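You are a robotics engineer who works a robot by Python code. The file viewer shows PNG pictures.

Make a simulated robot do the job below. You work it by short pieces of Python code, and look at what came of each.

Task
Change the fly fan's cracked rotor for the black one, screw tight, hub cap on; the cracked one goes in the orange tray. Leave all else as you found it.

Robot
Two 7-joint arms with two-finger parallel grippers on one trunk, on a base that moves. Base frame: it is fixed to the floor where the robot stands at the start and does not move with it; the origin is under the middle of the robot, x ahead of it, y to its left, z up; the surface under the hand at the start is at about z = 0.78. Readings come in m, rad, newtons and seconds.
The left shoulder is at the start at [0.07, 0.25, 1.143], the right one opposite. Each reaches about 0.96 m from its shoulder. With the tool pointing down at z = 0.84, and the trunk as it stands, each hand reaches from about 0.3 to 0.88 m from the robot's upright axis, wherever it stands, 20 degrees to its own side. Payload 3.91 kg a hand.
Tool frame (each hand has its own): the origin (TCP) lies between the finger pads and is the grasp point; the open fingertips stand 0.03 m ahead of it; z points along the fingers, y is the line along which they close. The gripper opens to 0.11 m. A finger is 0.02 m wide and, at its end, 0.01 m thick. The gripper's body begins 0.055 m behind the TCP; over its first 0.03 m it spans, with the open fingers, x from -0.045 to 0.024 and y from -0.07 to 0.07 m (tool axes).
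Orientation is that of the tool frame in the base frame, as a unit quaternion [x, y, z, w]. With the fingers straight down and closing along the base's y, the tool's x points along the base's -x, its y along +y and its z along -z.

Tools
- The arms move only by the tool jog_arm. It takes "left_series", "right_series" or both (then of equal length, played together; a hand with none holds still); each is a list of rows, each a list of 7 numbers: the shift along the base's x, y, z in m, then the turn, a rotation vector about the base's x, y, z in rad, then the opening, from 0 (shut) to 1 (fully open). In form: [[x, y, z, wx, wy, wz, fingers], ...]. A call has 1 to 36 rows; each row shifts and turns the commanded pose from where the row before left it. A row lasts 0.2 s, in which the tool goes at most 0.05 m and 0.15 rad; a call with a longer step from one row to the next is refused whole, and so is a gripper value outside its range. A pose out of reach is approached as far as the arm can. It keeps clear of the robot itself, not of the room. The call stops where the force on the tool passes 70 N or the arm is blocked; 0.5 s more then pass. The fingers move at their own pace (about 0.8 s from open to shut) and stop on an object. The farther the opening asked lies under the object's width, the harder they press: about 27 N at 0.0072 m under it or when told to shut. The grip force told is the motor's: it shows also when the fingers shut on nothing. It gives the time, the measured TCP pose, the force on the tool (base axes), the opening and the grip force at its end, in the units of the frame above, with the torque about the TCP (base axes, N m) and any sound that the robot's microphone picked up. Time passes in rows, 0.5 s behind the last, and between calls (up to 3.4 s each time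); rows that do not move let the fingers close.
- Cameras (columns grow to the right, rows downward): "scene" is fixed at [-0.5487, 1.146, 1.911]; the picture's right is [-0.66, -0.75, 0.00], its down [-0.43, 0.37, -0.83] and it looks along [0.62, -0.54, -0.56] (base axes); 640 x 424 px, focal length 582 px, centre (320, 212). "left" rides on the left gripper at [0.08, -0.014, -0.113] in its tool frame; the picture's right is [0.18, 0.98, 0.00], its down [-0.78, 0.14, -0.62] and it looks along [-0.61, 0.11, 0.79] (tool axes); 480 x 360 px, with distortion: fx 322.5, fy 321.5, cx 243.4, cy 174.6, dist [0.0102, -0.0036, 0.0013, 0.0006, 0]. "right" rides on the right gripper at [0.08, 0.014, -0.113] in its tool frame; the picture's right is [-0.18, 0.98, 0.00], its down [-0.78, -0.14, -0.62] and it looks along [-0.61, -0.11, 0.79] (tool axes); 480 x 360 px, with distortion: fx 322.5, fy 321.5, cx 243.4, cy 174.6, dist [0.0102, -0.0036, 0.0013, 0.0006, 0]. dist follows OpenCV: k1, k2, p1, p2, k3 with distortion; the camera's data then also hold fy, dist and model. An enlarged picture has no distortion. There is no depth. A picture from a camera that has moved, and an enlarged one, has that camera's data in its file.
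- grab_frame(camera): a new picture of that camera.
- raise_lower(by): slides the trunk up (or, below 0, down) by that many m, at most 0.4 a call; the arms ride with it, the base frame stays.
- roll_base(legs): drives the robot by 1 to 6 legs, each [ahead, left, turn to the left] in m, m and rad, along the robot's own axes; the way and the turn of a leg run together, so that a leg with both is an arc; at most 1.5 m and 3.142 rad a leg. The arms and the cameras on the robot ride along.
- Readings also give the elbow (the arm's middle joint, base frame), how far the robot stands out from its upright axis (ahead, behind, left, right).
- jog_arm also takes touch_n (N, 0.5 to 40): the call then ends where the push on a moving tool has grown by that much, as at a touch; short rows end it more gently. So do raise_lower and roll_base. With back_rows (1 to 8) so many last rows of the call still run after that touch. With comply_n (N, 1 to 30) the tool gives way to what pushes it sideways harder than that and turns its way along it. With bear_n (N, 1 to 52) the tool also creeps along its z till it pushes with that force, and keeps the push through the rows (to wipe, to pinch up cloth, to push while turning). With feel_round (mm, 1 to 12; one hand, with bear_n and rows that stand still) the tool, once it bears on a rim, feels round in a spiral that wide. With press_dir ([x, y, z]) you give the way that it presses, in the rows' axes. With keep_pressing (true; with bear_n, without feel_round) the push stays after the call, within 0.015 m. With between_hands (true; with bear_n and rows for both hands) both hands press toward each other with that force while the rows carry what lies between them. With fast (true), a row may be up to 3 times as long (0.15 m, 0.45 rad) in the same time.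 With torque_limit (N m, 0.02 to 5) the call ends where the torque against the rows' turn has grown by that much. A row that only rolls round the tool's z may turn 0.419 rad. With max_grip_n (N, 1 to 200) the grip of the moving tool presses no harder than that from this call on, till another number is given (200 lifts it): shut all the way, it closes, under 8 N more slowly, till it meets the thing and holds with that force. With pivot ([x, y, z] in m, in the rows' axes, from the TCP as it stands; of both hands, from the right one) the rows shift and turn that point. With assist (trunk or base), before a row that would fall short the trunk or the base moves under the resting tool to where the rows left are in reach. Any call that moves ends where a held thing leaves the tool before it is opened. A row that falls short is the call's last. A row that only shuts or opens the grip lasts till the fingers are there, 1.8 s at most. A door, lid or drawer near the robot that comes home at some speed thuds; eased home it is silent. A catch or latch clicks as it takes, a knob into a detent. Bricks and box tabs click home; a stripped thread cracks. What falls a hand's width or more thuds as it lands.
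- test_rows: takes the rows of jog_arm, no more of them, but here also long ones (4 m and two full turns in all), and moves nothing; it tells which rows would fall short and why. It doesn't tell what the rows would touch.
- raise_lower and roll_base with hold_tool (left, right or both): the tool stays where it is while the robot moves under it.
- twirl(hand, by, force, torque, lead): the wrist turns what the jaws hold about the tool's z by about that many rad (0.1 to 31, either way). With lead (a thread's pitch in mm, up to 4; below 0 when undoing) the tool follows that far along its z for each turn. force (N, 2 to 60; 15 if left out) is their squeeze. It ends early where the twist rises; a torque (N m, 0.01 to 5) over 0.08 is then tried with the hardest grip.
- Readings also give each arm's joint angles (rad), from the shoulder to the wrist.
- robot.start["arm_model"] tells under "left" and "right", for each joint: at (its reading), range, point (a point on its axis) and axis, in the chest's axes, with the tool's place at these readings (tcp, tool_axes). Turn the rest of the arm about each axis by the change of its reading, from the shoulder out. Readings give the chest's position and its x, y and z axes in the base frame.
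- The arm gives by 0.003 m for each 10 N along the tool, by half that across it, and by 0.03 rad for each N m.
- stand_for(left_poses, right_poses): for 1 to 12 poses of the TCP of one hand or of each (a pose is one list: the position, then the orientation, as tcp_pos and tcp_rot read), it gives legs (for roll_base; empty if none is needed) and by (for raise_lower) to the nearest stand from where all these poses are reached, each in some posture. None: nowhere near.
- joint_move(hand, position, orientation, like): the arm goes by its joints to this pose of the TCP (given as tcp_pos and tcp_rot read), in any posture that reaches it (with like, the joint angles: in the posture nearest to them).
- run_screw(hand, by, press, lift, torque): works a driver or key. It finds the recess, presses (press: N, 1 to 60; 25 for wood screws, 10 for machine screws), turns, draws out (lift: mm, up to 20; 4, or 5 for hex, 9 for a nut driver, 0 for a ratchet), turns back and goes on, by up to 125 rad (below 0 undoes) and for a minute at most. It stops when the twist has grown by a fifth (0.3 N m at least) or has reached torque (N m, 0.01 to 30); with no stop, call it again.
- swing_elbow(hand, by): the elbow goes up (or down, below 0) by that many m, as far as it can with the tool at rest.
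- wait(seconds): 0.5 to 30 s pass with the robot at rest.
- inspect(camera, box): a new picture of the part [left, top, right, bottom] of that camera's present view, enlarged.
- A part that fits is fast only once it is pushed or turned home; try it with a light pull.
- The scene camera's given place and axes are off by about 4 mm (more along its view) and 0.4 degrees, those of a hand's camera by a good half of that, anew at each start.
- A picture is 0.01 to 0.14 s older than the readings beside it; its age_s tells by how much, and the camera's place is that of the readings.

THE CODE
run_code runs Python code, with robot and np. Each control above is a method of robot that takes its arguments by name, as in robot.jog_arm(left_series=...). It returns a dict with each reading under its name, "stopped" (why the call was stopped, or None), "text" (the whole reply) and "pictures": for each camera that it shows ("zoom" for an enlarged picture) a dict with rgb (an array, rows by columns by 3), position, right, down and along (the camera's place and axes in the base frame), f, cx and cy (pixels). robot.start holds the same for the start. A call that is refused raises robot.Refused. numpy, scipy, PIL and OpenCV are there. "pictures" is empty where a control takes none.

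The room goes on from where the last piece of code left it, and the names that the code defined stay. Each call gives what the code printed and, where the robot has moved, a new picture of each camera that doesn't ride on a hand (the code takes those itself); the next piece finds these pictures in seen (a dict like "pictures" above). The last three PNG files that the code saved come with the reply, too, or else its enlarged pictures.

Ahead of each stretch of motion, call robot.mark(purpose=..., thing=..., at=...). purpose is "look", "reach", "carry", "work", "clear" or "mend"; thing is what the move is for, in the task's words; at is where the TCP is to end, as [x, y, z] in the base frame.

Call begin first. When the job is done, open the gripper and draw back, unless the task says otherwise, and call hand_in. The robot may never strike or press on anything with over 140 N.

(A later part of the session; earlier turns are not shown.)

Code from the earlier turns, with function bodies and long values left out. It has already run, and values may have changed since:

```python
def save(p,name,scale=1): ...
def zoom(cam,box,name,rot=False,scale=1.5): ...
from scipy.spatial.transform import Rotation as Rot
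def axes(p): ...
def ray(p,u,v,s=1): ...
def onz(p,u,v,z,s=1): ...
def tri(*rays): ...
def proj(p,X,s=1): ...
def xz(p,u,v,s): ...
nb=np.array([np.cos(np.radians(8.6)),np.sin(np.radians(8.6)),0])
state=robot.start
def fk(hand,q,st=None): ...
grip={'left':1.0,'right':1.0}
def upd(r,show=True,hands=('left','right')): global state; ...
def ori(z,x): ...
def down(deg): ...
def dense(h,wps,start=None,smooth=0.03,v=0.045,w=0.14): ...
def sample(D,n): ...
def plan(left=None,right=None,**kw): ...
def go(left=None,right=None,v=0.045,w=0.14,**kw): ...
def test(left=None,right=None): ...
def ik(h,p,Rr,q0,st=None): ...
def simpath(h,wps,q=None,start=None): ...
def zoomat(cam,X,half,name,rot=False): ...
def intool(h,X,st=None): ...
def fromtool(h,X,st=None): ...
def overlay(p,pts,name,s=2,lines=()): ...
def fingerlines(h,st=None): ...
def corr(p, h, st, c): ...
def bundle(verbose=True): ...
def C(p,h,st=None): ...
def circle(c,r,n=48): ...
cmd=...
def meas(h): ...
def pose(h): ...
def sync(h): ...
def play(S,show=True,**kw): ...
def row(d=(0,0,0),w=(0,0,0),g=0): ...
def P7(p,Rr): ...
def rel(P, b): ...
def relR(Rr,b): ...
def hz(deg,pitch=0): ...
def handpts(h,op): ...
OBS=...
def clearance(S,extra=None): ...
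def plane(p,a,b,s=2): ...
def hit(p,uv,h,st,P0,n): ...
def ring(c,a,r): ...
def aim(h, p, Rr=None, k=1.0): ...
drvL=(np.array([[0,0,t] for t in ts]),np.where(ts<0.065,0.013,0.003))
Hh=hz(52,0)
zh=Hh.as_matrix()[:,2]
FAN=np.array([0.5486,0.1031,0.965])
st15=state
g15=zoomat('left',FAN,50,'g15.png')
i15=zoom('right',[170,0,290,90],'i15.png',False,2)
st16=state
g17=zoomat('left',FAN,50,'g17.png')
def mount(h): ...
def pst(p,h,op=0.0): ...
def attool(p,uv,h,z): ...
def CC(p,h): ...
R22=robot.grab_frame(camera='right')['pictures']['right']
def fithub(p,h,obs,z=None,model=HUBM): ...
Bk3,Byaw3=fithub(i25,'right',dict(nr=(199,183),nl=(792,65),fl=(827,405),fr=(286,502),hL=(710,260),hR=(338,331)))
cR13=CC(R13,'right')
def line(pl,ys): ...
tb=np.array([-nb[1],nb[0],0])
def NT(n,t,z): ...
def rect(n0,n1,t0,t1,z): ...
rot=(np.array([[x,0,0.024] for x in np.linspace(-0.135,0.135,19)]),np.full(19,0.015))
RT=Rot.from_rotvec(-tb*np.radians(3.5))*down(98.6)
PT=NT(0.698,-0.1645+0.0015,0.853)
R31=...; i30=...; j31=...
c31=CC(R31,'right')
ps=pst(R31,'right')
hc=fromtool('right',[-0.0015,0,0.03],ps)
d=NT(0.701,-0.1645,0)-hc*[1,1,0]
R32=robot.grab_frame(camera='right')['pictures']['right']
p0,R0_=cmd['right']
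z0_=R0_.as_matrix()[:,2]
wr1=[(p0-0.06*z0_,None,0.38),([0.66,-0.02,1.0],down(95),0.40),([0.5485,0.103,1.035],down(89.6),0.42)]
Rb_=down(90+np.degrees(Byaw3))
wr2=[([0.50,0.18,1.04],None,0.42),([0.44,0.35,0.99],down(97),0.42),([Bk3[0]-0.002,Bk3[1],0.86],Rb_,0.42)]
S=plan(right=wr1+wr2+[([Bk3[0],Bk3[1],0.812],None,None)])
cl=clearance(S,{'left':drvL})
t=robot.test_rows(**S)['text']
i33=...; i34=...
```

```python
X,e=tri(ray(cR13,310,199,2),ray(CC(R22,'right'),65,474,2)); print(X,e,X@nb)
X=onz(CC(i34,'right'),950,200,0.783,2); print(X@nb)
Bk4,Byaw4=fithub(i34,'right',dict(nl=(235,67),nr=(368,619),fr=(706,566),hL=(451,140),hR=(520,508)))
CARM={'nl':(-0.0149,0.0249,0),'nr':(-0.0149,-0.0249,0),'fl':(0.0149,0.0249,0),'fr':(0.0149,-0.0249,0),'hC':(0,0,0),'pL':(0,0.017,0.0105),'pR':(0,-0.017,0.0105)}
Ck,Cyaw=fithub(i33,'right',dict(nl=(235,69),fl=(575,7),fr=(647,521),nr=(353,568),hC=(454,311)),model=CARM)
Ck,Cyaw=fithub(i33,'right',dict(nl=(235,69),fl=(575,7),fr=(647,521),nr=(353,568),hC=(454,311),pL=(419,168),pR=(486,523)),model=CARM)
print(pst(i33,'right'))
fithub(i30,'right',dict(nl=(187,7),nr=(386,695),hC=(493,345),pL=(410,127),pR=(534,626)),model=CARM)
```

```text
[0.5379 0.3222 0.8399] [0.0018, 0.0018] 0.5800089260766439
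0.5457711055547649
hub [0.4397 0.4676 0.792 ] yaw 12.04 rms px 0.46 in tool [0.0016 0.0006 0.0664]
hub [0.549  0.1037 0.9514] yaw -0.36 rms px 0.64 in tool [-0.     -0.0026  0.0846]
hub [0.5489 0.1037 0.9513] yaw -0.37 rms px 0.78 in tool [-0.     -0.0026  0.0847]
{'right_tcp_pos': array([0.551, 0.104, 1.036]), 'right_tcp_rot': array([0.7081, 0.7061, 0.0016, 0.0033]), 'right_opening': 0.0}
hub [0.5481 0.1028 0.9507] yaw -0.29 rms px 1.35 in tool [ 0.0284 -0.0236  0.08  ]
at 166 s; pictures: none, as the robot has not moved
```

```python
ps=pst(i34,'right'); d=Bk4+[0,0,0.0212]-ps['right_tcp_pos']; print(d)
r=play({'right_series':[row(d*f,np.array([-0.002,0,0])*f,0.40) for f in (0.25,0.35,0.25,0.15)]}); st35=state
i35=zoom('right',[175,75,315,180],'i35.png',False,2); print(pst(i35,'right'))
```

```text
[ 0.0004  0.0019 -0.0452]
t 166.9 stopped: None
right [0.439  0.469  0.8121] x [-0.209  0.978  0.004] z [ 0.001  0.004 -1.   ] F [-0.2, 0.1, 0.3] M [-0.04, 0.01, 0.06] op 0.0444 gf 0.1 q [1.349, -0.248, -1.693, 1.267, -1.763, 1.438, -0.094]
   right joints allow a turn about the tool's z of : [3.142, -2.793]
{'right_tcp_pos': array([0.4398, 0.4666, 0.8121]), 'right_tcp_rot': array([ 0.63  ,  0.7766,  0.0023, -0.0005]), 'right_opening': 0.0}
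at 167 s; pictures: scene, i35.png
```

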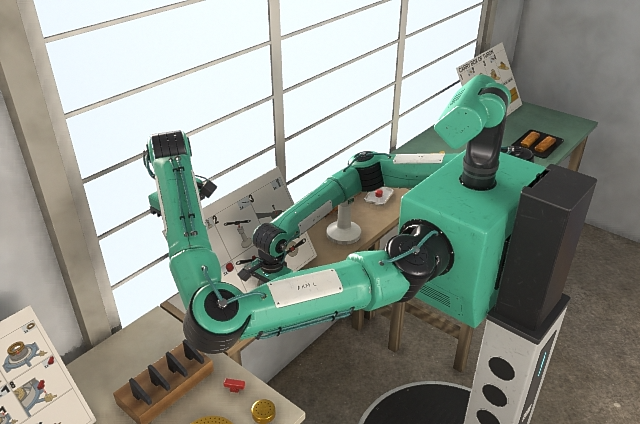

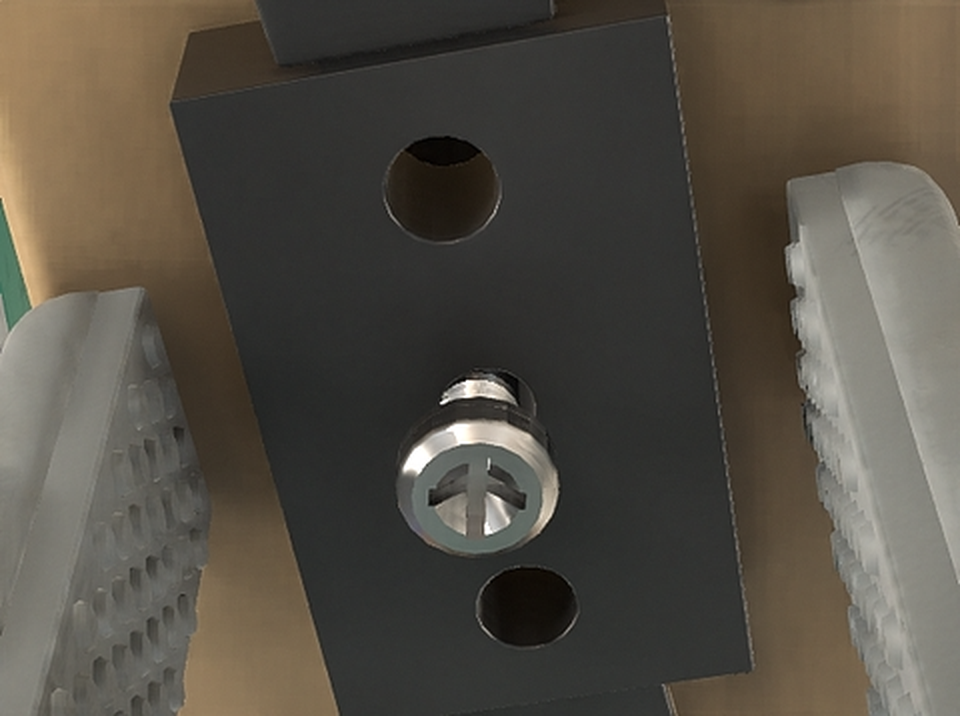

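```python
Bk5,Byaw5=fithub(i35,'right',dict(nl=(169,103),fl=(668,14),fr=(753,670),hL=(442,189),hR=(527,607)))
r=play({'right_series':[row(g=0)]}); st36=state
robot.mark(purpose='carry',thing='black rotor',at=[0.5487,0.1033,0.985])
p0,R0_=cmd['right']
wr=[(p0+[0,0,0.025],None,0,0.012),([0.435,0.45,0.92],None,0),([0.44,0.34,1.02],down(97),0),([0.50,0.18,1.045],down(92),0),([0.5487,0.1033,1.02],down(89.65),0)]
S=plan(right=wr,v=0.035); cl=clearance(S,{'left':drvL,'right':rot}); print(cl); t=robot.test_rows(**S)['text']; print(t)
if t.startswith('every') and cl[('right','blade')][0]>0.015 and cl[('right','fan')][0]>0.015 and abs(r['right_opening']-0.0315)<0.001:
    r=play(S); st37=state
    i37=zoom('right',[175,75,315,180],'i37.png',False,2); print(pst(i37,'right'))
    k37=zoom('right',[175,40,315,145],'k37.png',False,2)
    j37=zoomat('scene',FAN,54,'j37.png')
```

```text
hub [0.4397 0.4678 0.7919] yaw 12.06 rms px 0.26 in tool [0.0011 0.0001 0.0201]
t 167.5 stopped: None
right [0.4395 0.4684 0.8115] x [-0.208  0.978 -0.003] z [ 0.006 -0.002 -1.   ] F [0.4, -0.6, -0.3] M [0.01, 0.02, 0.04] op 0.0315 gf 27.0 q [1.351, -0.251, -1.695, 1.262, -1.763, 1.442, -0.096]
   left_mean force : [-0.15, 0.19, -0.58]
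   right_mean force : [-0.26, -0.22, 0.44]
   right joints allow a turn about the tool's z of : [3.142, -2.793]
{('left', 'blade'): (0.568, 17), ('left', 'fan'): (0.569, 0), ('left', 'sign'): (0.131, 17), ('left', 'win'): (0.456, 0), ('right', 'blade'): (0.019, 17), ('right', 'fan'): (0.021, 17), ('right', 'sign'): (0.021, 0), ('right', 'win'): (0.146, 17), 'hands': (0.111, 1)}
every row is in reach
t 171.6 stopped: None
right [0.5524 0.1027 1.0156] x [0.003 1.    0.003] z [ 0.003  0.003 -1.   ] F [-0.3, 0.6, 0.7] M [0.01, 0.02, 0.0] op 0.0315 gf 26.9 q [1.571, 0.665, -1.389, 1.904, -1.517, 1.738, -0.178]
   right joints allow a turn about the tool's z of : [3.142, -2.793]
{'right_tcp_pos': array([0.5529, 0.1031, 1.0169]), 'right_tcp_rot': array([0.7089, 0.7053, 0.0011, 0.0009]), 'right_opening': 0.0}
at 172 s; pictures: scene, i37.png, k37.png, j37.png
```

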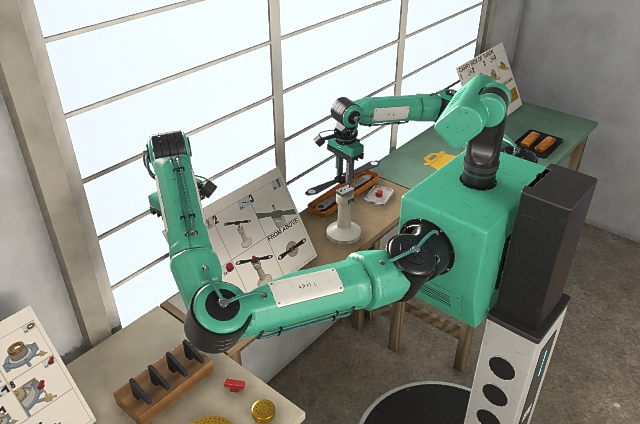

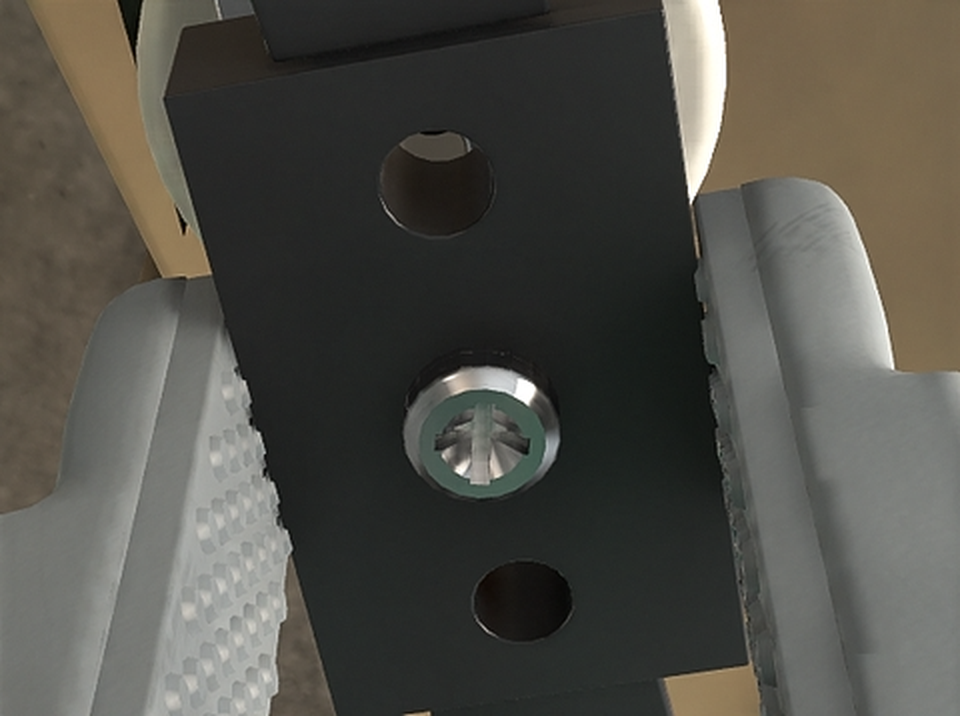

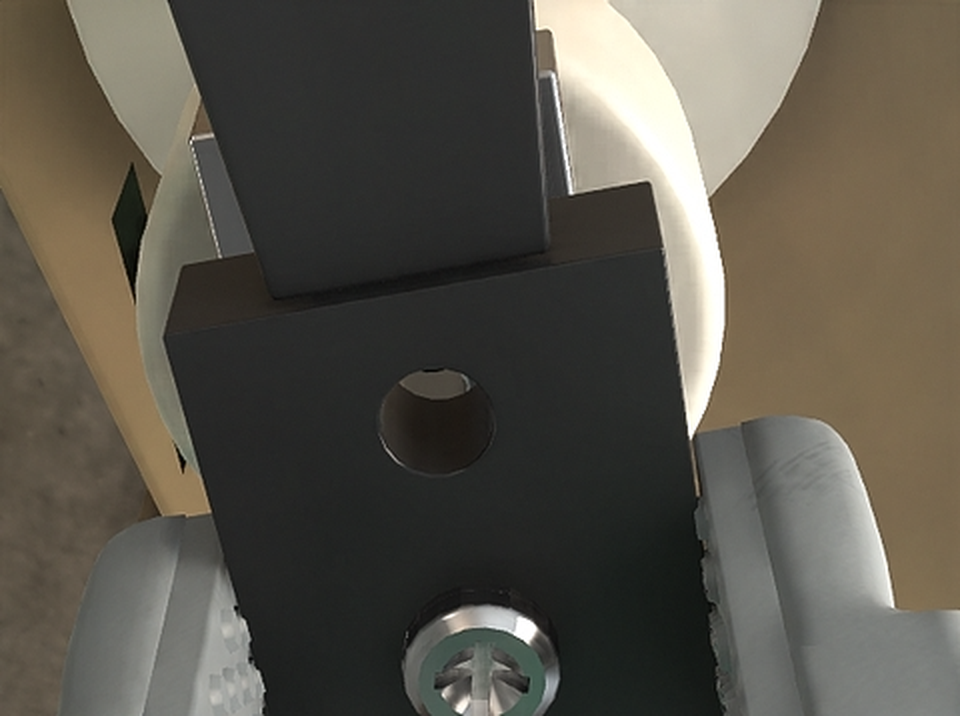

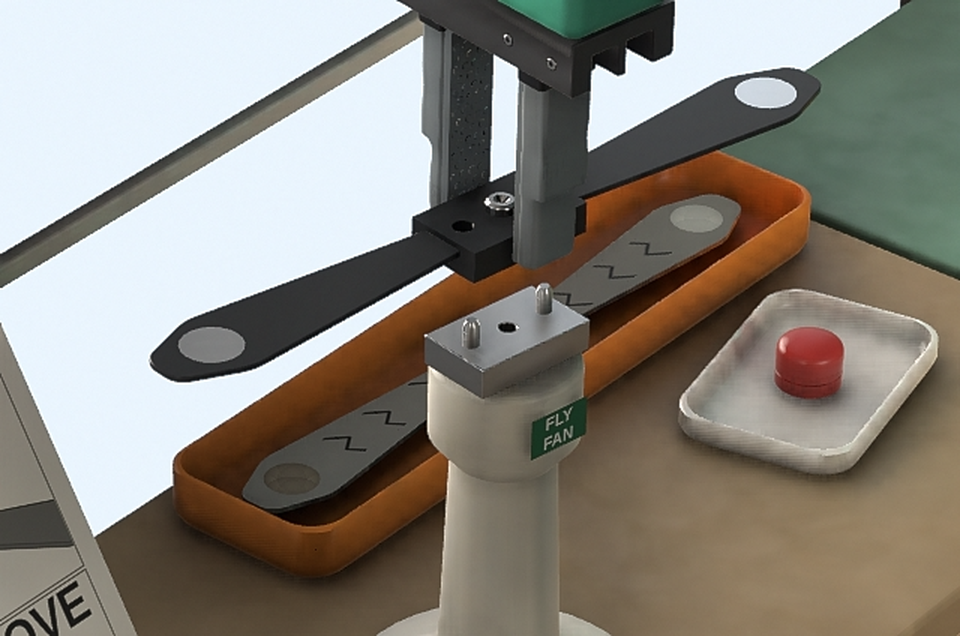

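```python
Hk,Hyaw=fithub(i37,'right',dict(nl=(163,99),fl=(664,10),fr=(748,664),hL=(437,183),hR=(522,600)))
ck=CC(k37,'right')
for th in (0.012,0.013): print(th,proj(ck,Hk+Rot.from_rotvec([0,0,Hyaw]).apply([-0.0159,0.0259,-th]),2),proj(ck,Hk+Rot.from_rotvec([0,0,Hyaw]).apply([0.0159,0.0259,-th]),2))
Ck2,Cy2=fithub(k37,'right',dict(nl=(188,138),fl=(555,69)),model=CARM)
Ck3,Cy3=fithub(k37,'right',dict(nl=(188,138),fl=(555,69)),z=0.9515,model=CARM)
HUB_T=intool('right',Hk,pst(i37,'right'))
```

```text
hub [0.5528 0.1044 0.9964] yaw -0.16 rms px 1.1 in tool [ 0.0013 -0.0002  0.0206]
0.012 [182.8419 264.7627] [648.3758 180.3157]
0.013 [184.2747 259.2789] [647.3191 175.1648]
hub [0.5485 0.1039 0.9516] yaw -0.14 rms px 0.0 in tool [ 0.0007 -0.0046  0.0654]
hub [0.5485 0.1038 0.9515] yaw -0.14 rms px 0.05 in tool [ 0.0007 -0.0046  0.0655]
at 172 s; pictures: none, as the robot has not moved
```

```python
d=np.array([Ck2[0]-Hk[0],Ck2[1]-Hk[1],-0.019])
r=play({'right_series':[row(d*[0.5,0.5,0.3],[-0.001,0,-0.002]),row(d*[0.5,0.5,0.4]),row(d*[0,0,0.3])]}); st38=state
k38=zoom('right',[175,40,315,145],'k38.png',False,2); print(pst(k38,'right'))
```

```text
t 172.7 stopped: None
right [0.5486 0.1017 0.9992] x [0.003 1.    0.003] z [ 0.006  0.003 -1.   ] F [-0.4, 0.2, -0.9] M [0.04, -0.01, -0.04] op 0.0315 gf 27.1 q [1.543, 0.672, -1.403, 1.927, -1.545, 1.716, -0.168]
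   right joints allow a turn about the tool's z of : [3.142, -2.793]
{'right_tcp_pos': array([0.5479, 0.1023, 0.9998]), 'right_tcp_rot': array([0.7087, 0.7055, 0.0014, 0.0005]), 'right_opening': 0.0}
at 173 s; pictures: scene, k38.png
```

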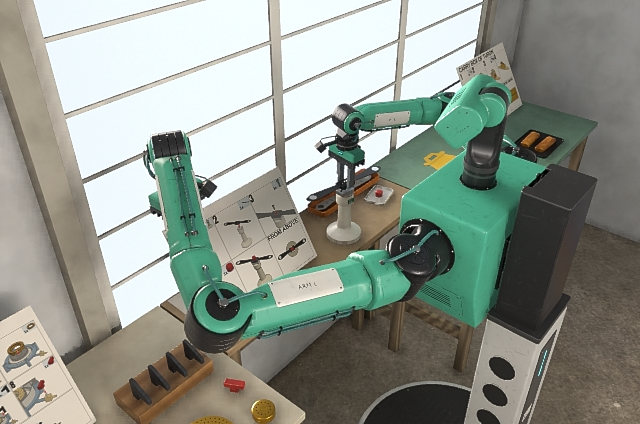

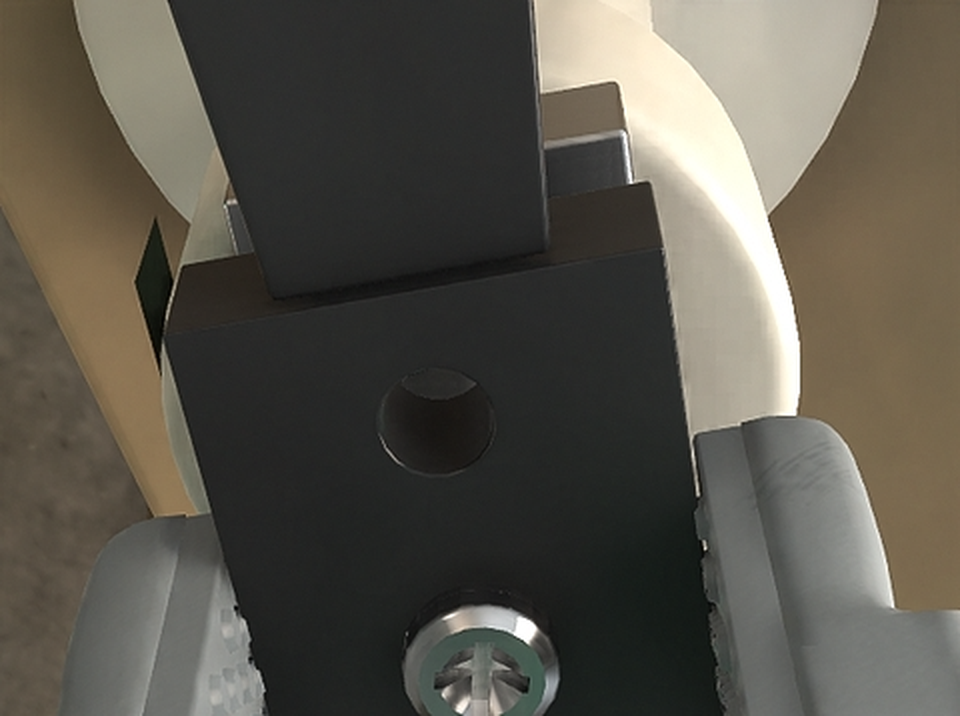

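```python
Ck2,Cy2=fithub(k38,'right',dict(nl=(222,202),fl=(628,127)),model=CARM)
Hk=fromtool('right',HUB_T,pst(k38,'right')); d=Ck2+[0,0,0.012]-Hk; print(d)
if np.linalg.norm(d[:2])<0.002:
    r=play({'right_series':[row([d[0],d[1],-0.002])]+[row([0,0,-0.0015])]*12},touch_n=4); st39=state
    i39=zoom('right',[175,75,315,180],'i39.png',False,2); print(pst(i39,'right'))
    j39=zoomat('scene',FAN,54,'j39.png')
```

```text
hub [0.5482 0.1039 0.9537] yaw -0.09 rms px 0.0 in tool [0.0016 0.0001 0.0461]
[ 0.0004  0.0003 -0.0135]
t 175.8 stopped: stopped in row 13 (right hand): the force on the tool changed by as much as was asked; the commanded pose now lies on the row's line, as far along as the tool got
right [0.5468 0.1029 0.9837] x [ 0.003  1.    -0.001] z [ 0.001 -0.001 -1.   ] F [-0.2, -0.6, -0.8] M [-0.06, 0.01, 0.02] op 0.0315 gf 27.3 q [1.522, 0.672, -1.417, 1.93, -1.571, 1.698, -0.164]
   right joints allow a turn about the tool's z of : [3.142, -2.793]
   stopped in row 13 (right hand) : the force on the tool changed by as much as was asked; the commanded pose now lies on the row's line, as far along as the tool got
{'right_tcp_pos': array([0.5471, 0.1015, 0.9845]), 'right_tcp_rot': array([ 0.7098,  0.7044, -0.0001,  0.0013]), 'right_opening': 0.0}
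at 176 s; pictures: scene, i39.png, j39.png
```

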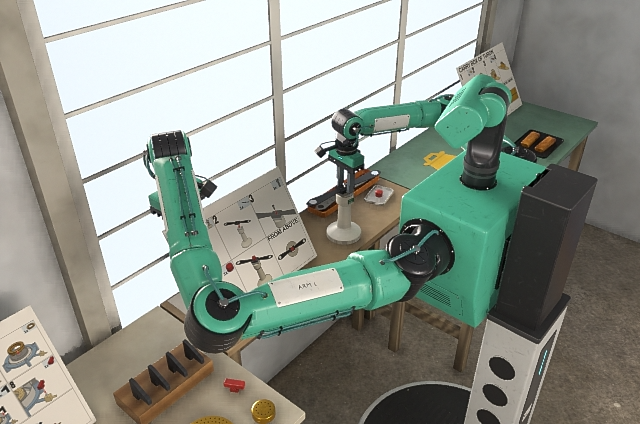

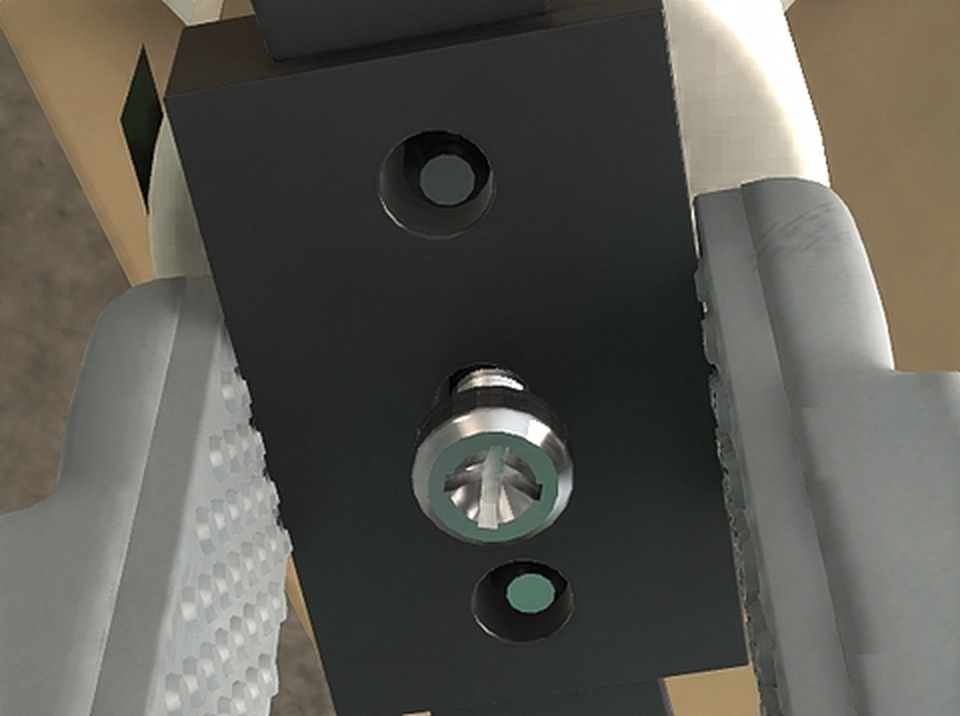

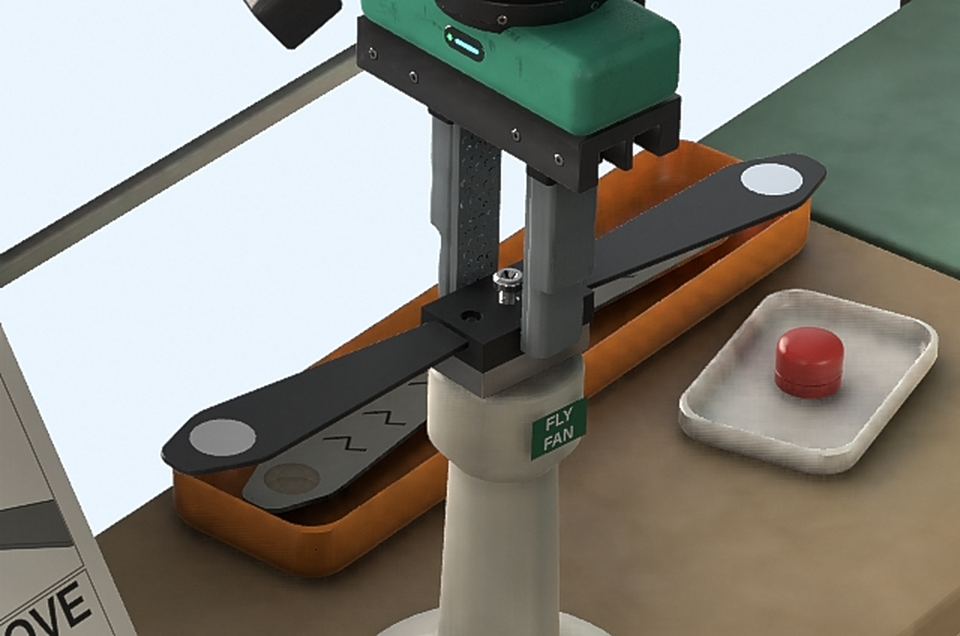

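```python
for z in (0.021,0.022,0.023):
    A=attool(i39,(447,180),'right',z);B=attool(i39,(531,593),'right',z); print(z,(A+B)/2,A-B,'head',attool(i39,(492,487),'right',z-0.011))
mid=(attool(i39,(447,180),'right',0.022)+attool(i39,(531,593),'right',0.022))/2
d=meas('right')[1].apply([mid[0],mid[1],-0.0148]); print(d)
robot.mark(purpose='reach',thing='screw',at=list(map(float,meas('right')[0]+d)))
r=play({'right_series':[row([0.0005,0,0],g=0.0),row(g=0.34),row((d-[0.0005,0,0])*0.5,g=0.34),row((d-[0.0005,0,0])*0.5,g=0.34),row(g=0.34),row(g=0.16)]}); st40=state
i40=zoom('right',[175,65,315,170],'i40.png',False,2); print(pst(i40,'right'))
```

```text
0.021 [0.0015 0.0005 0.021 ] [ 0.0336 -0.0001  0.    ] head [0.0013 0.0003 0.01  ]
0.022 [0.0009 0.0004 0.022 ] [ 0.0338 -0.0001  0.    ] head [0.0007 0.0002 0.011 ]
0.023 [0.0003 0.0003 0.023 ] [ 0.0341 -0.0001  0.    ] head [0.0001 0.0001 0.012 ]
[0.0004 0.0009 0.0148]
t 177.8 stopped: None
right [0.5486 0.1031 0.9979] x [ 0.003  1.    -0.003] z [-0.    -0.003 -1.   ] F [-0.5, 0.0, 0.3] M [-0.03, -0.02, 0.03] op 0.0171 gf 0.0 q [1.541, 0.668, -1.403, 1.923, -1.546, 1.721, -0.164]
   left_mean force : [0.04, 0.05, -0.81]
   right_mean force : [0.4, 0.18, 0.24]
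   right joints allow a turn about the tool's z of : [3.142, -2.793]
{'right_tcp_pos': array([0.5482, 0.1033, 0.9986]), 'right_tcp_rot': array([ 0.7098,  0.7044, -0.0018,  0.0023]), 'right_opening': 0.0}
at 178 s; pictures: scene, i40.png
```

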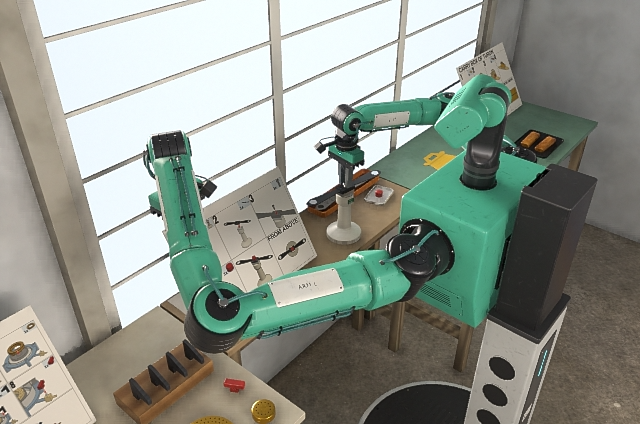

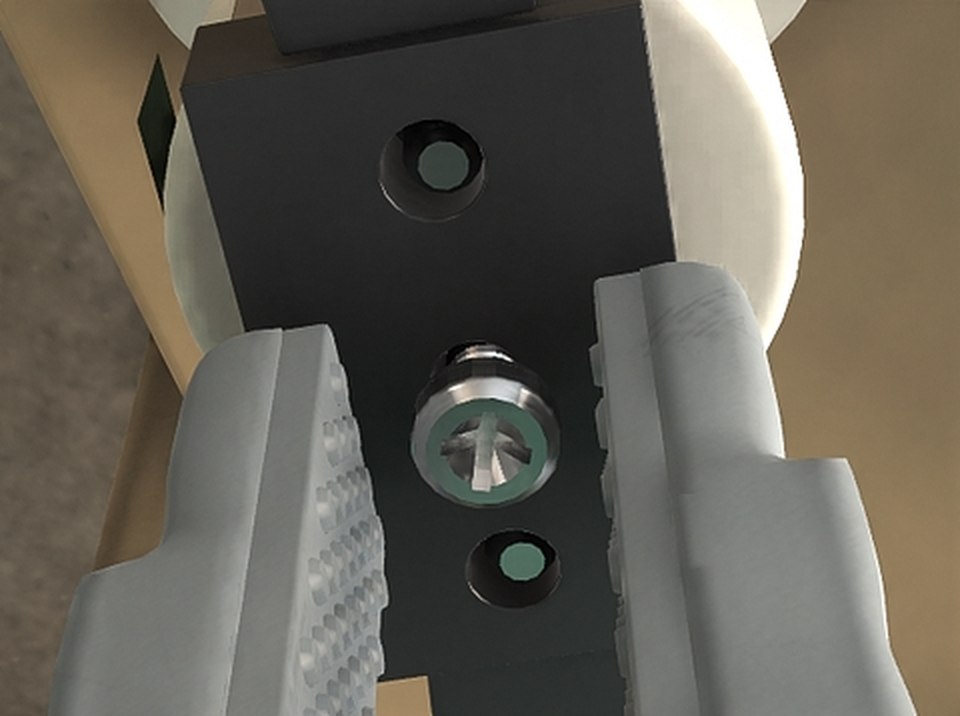

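```python
Hk,Hy=fithub(i40,'right',dict(nl=(180,89),fl=(643,4),hL=(433,170),hR=(513,568)))
print('head',attool(i40,(485,449),'right',0.025))
robot.mark(purpose='work',thing='screw',at=[0.5485,0.103,0.995])
r=robot.twirl(hand='right',by=22,force=15,lead=1.0); upd(r,True,['right']); sync('right'); st41=state
i41=zoom('right',[175,65,315,170],'i41.png',False,2); print(pst(i41,'right'))
j41=zoomat('scene',FAN,54,'j41.png')
```

```text
hub [0.5476 0.1043 0.9641] yaw -0.33 rms px 0.91 in tool [ 0.0012 -0.0006  0.0344]
head [ 0.0008 -0.0001  0.025 ]
t 225.7 stopped: None
right [0.5476 0.1018 0.9952] x [0.04  0.999 0.001] z [ 0.004  0.001 -1.   ] F [-0.1, 0.0, -0.2] M [-0.04, 0.03, -0.01] op 0.0181 gf 0.1 q [1.377, 0.637, -1.208, 1.929, -1.644, 1.85, -0.133]
   left_mean force : [-0.13, -0.4, -0.67]
   right_mean force : [-0.31, -0.45, -0.06]
   fingers rolled : 21.991
   strokes : 9
{'right_tcp_pos': array([0.5478, 0.103 , 0.9952]), 'right_tcp_rot': array([0.722 , 0.6919, 0.0025, 0.0023]), 'right_opening': 0.0}
at 226 s; pictures: scene, i41.png, j41.png
```

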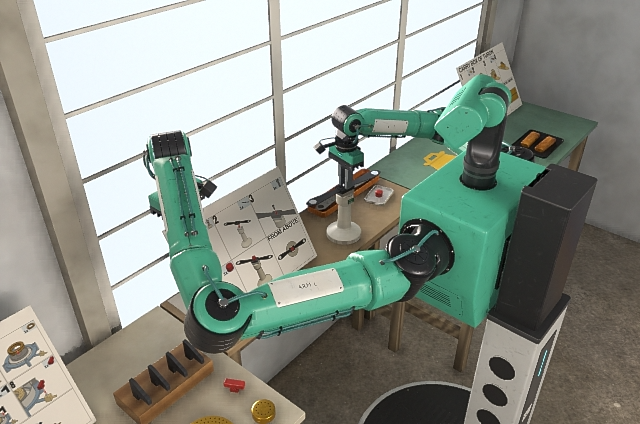

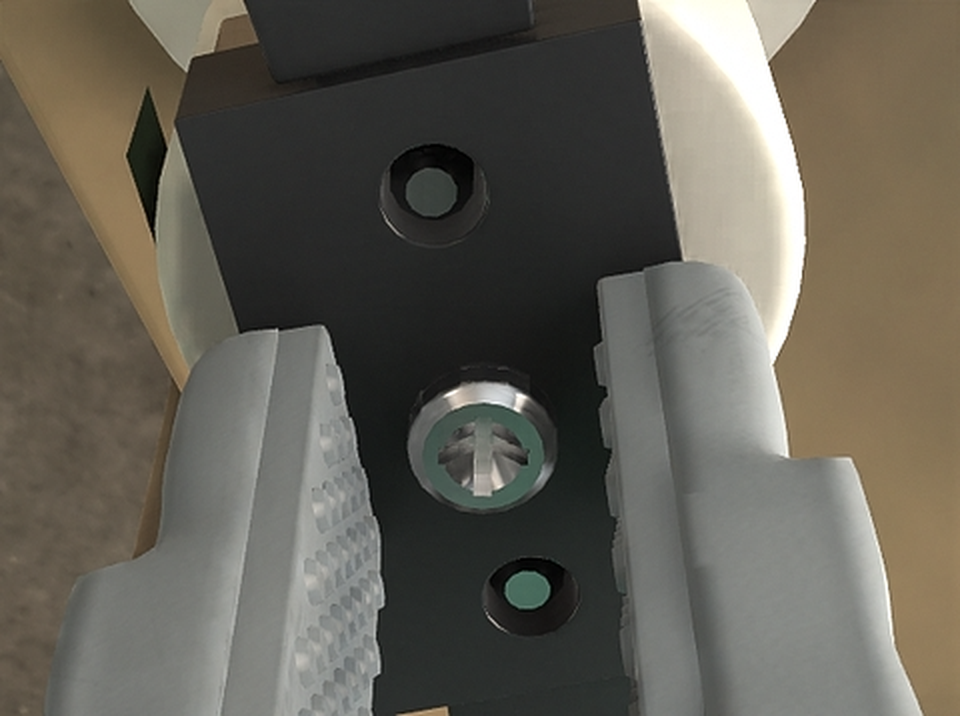

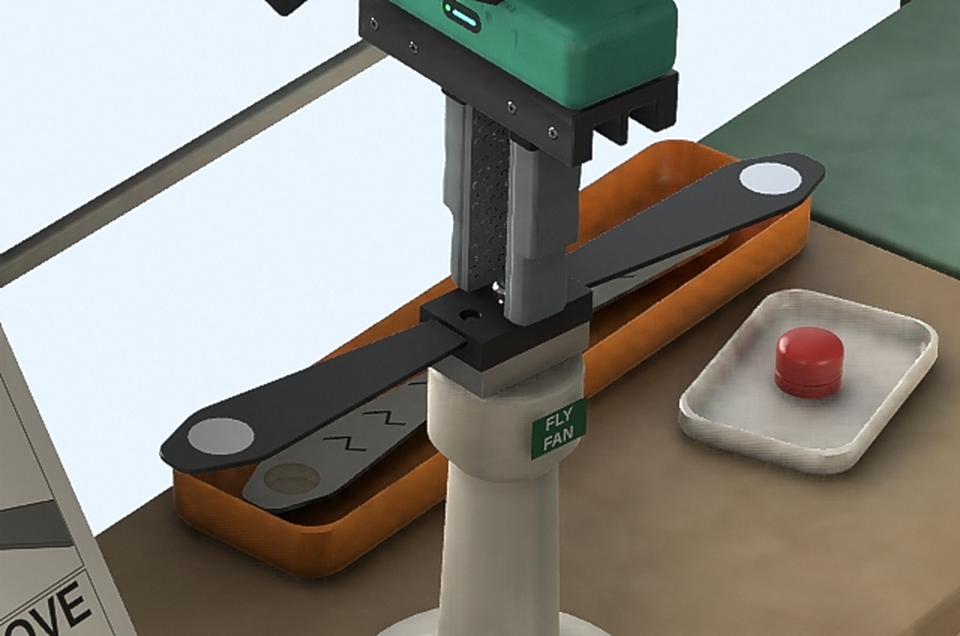

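```python
Hk,Hy=fithub(i41,'right',dict(nl=(173,122),fl=(640,22),hL=(435,195),hR=(530,595)))
grip['right']=0.165
OBS['blade']=np.array([[0.5486+dx+0.005*dy,0.1033+dy,0.962] for dy in np.linspace(-0.15,0.15,61) for dx in (-0.018,0,0.018)])
Ph=np.array([0.5486,0.1033,0.9205])-0.015*zh; print(Ph,st15['right_tcp_pos'],st16['right_tcp_pos'])
p0=cmd['right'][0]
wr=[(p0+[-0.003,0,0.04],None,0.25),([0.46,0.05,1.035],hz(92,45),0.4),([0.445,0.035,0.965],hz(84,8),0.55),([0.465,0.03,0.924],hz(60,0),0.66),(Ph-0.055*zh,Hh,0.66)]
wl=[([0.48,0.35,1.19],down(185),0),([0.5486,0.1033,1.17],down(180),0)]
S=plan(wl,wr); cl=clearance(S,{'left':drvL}); print(cl); t=robot.test_rows(**S)['text']; print(t); simpath('right',wr+[(Ph,None,None)]); simpath('left',wl)
```

```text
hub [0.5479 0.1037 0.9642] yaw -0.36 rms px 1.07 in tool [ 0.0007 -0.0001  0.031 ]
[0.5394 0.0915 0.9205] [0.5404, 0.0912, 0.9205] [0.5393, 0.092, 0.9202]
{('left', 'blade'): (0.031, 16), ('left', 'fan'): (0.035, 15), ('left', 'sign'): (0.111, 12), ('left', 'win'): (0.17, 16), ('right', 'blade'): (0.014, 10), ('right', 'fan'): (0.025, 0), ('right', 'sign'): (0.12, 0), ('right', 'win'): (0.148, 0), 'hands': (0.086, 16)}
every row is in reach
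0 [0.5446 0.1018 1.0352] q [ 1.46  0.63 -1.21  1.91 -1.56  1.88 -0.12] err 0.0 elbow [ 0.47 -0.24  1.11]
1 [0.46  0.05  1.035] q [ 1.04  1.15 -0.87  2.28 -1.28  1.14 -0.44] err 0.0 elbow [ 0.31 -0.41  1.06]
2 [0.445 0.035 0.965] q [ 0.19  1.29 -0.55  2.27 -0.59  0.5  -1.46] err 0.002 elbow [ 0.2  -0.44  1.03]
3 [0.465 0.03  0.924] q [-0.21  1.06 -0.31  2.31 -0.59  0.13 -1.7 ] err 0.001 elbow [ 0.13 -0.42  0.94]
4 [0.5055 0.0481 0.9205] q [ 0.01  1.03 -0.53  2.27 -0.56 -0.09 -1.74] err 0.001 elbow [ 0.17 -0.4   0.93]
5 [0.5394 0.0915 0.9205] q [ 0.3   0.97 -0.78  2.2  -0.48 -0.18 -1.79] err 0.001 elbow [ 0.24 -0.38  0.92]
0 [0.48 0.35 1.19] q [ 2.08  0.58 -1.58  1.8   2.05 -1.73  1.19] err 0.0 elbow [0.3  0.67 1.31]
1 [0.5486 0.1033 1.17  ] q [ 2.03 -0.04 -1.59  1.27  2.02 -1.66  1.18] err 0.0 elbow [0.39 0.44 1.32]
at 226 s; pictures: scene
```

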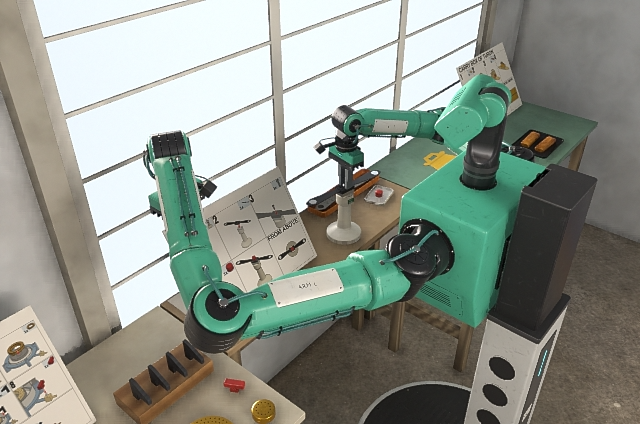

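```python
wr=[(p0+[-0.003,0,0.04],None,0.25),([0.453,0.05,1.035],hz(92,45),0.4),([0.436,0.035,0.965],hz(84,8),0.55),([0.46,0.03,0.922],hz(60,0),0.66),(Ph-0.055*zh,Hh,0.66)]
S=plan(wl,wr); cl=clearance(S,{'left':drvL}); print(cl[('right','blade')]); t=robot.test_rows(**S)['text']; print(t)
if t.startswith('every'):
    robot.mark(purpose='reach',thing='fly fan',at=list(map(float,Ph)))
    r=play(S)
    if not r['stopped']:
        pr,Rr_=aim('right',Ph,Hh,0.8); pl_,Rl_=aim('left',[0.5488,0.1034,1.151],down(180),0.8)
        r=go(left=[(pl_,Rl_,0)],right=[(pr,Rr_,0.62)],v=0.02); st42=state; print(r['right_elbow'])
        g42=zoomat('left',FAN,50,'g42.png')
        h42=zoom('right',[100,0,390,218],'h42.png',False,2)
        i42=zoom('right',[170,0,290,90],'i42.png',False,2)
```

```text
(0.015, 16)
every row is in reach
t 230.2 stopped: None
left [0.5516 0.1065 1.169 ] x [-1.     0.     0.006] z [-0.006 -0.002 -1.   ] F [0.3, 0.4, 0.0] M [0.0, 0.03, 0.0] op 0.0287 gf 27.2 q [1.986, -0.031, -1.534, 1.281, 1.969, -1.705, 1.206]
right [0.5054 0.0506 0.9191] x [-0.003 -0.004  1.   ] z [0.616 0.788 0.005] F [-0.4, -0.2, -1.4] M [0.04, 0.02, 0.04] op 0.0708 gf 0.0 q [-0.021, 0.993, -0.478, 2.286, -0.138, -0.084, -2.183]
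   left joints allow a turn about the tool's z of : [4.189, -2.269]
   right joints allow a turn about the tool's z of : [6.283, -2.094]
t 231.5 stopped: None
left [0.5481 0.1041 1.1521] x [-1.     0.     0.006] z [-0.006 -0.002 -1.   ] F [0.1, -0.8, -1.0] M [0.02, 0.02, 0.0] op 0.0287 gf 26.9 q [1.962, -0.028, -1.543, 1.316, 1.951, -1.681, 1.227]
right [0.5404 0.0891 0.922 ] x [ 0.001 -0.004  1.   ] z [0.615 0.789 0.003] F [-0.3, -0.2, 1.2] M [-0.02, 0.01, -0.04] op 0.0681 gf 0.1 q [0.225, 0.922, -0.677, 2.21, -0.117, -0.166, -2.189]
   left joints allow a turn about the tool's z of : [4.189, -2.269]
   right joints allow a turn about the tool's z of : [5.934, -1.92]
[0.22, -0.3726, 0.8965]
at 231 s; pictures: scene, g42.png, h42.png, i42.png
```

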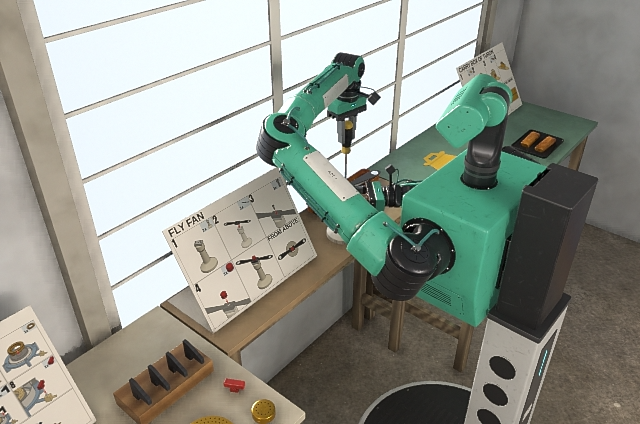

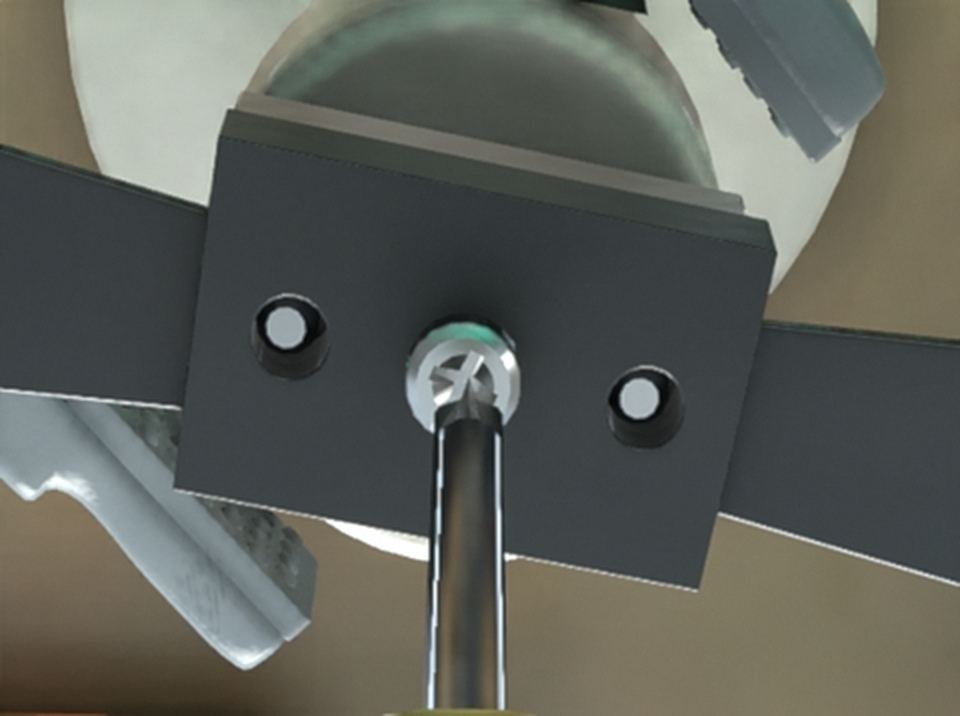

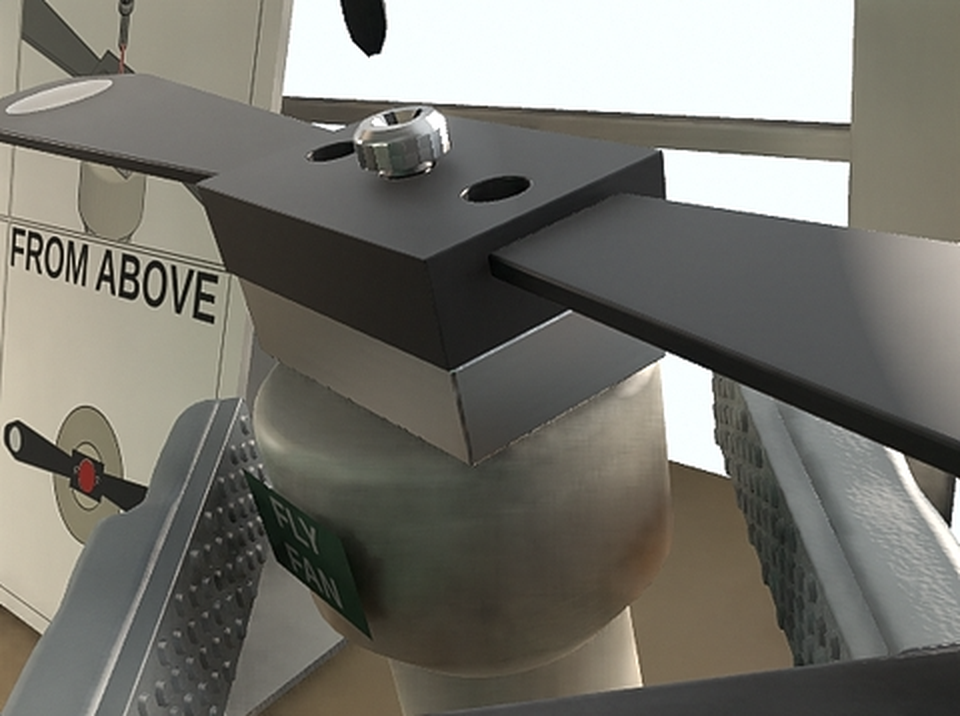

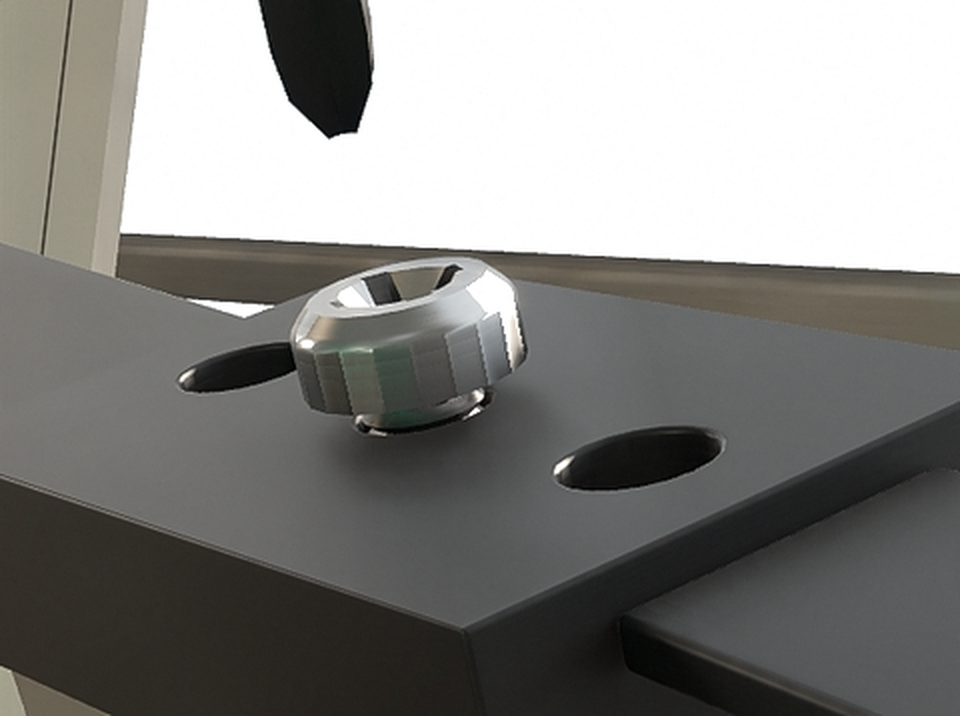

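```python
cg=CC(g42,'left'); ci=CC(i42,'right')
tipT=attool(g17,(489,414),'left',0.1725); print(tipT, proj(cg,fromtool('left',tipT,pst(g42,'left')),2))
tip,e=tri(ray(cg,472,387,2),ray(ci,343,134,2)); scr,e2=tri(ray(cg,463,381,2),ray(ci,402,287,2)); sr=intool('right',scr,pst(i42,'right'))
print(tip,scr,tip-scr,sr, 'ref',intool('right',tri(ray(CC(g15,'left'),472,378,2),ray(CC(i15,'right'),434,282,2))[0],pst(i15,'right')))
# lateral place of the screw as the right camera alone sees it, now and in the earlier hold
y_now=attool(i42,(402,287),'right',sr[2])[1]; y_ref=attool(i15,(434,282),'right',0.015)[1]; print(y_now,y_ref)
dR=meas('right')[1].apply([-0.0005,y_now-y_ref,0.0005]); wL=np.array([0.002,-0.006,0]); dL=scr+[0,0,0.005]-tip-np.cross(wL,[0,0,-0.1725]); print(dR,dL)
r=play({'left_series':[row(dL/2,wL/2),row(dL/2,wL/2),row(),row()],'right_series':[row(dR/2,g=0.6),row(dR/2,g=0.55),row(g=0.45),row(g=0.0)]}); st43=state
g43=zoomat('left',FAN,50,'g43.png')
i43=zoom('right',[170,0,290,90],'i43.png',False,2)
```

```text
[ 0.0019 -0.0002  0.1725] [469.8 376. ]
[0.5465 0.1033 0.9776] [0.5478 0.1028 0.9707] [-0.0014  0.0005  0.007 ] [ 0.048  -0.0019  0.0156] ref [ 0.0483 -0.0008  0.0133]
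-0.0016826806348443635 -8.988838494948179e-05
[-0.0009  0.0014 -0.0005] [ 0.0003 -0.0008 -0.002 ]
t 233.1 stopped: None
left [0.5473 0.1021 1.1492] x [-1.     0.    -0.002] z [ 0.002  0.    -1.   ] F [-1.4, -0.4, -0.2] M [0.0, 0.0, -0.03] op 0.0287 gf 26.9 q [1.963, -0.03, -1.545, 1.321, 1.943, -1.674, 1.234]
right [0.5393 0.0917 0.921 ] x [0.006 0.004 1.   ] z [ 0.612  0.791 -0.007] F [-0.1, 2.1, -0.2] M [-0.02, -0.08, -0.02] op 0.0536 gf 26.7 q [0.234, 0.927, -0.689, 2.213, -0.112, -0.175, -2.187]
   left_mean force : [-0.16, -0.06, -0.81]
   right_mean force : [-0.27, 2.37, 0.53]
   left joints allow a turn about the tool's z of : [4.189, -2.269]
   right joints allow a turn about the tool's z of : [5.934, -1.92]
at 233 s; pictures: scene, g43.png, i43.png
```

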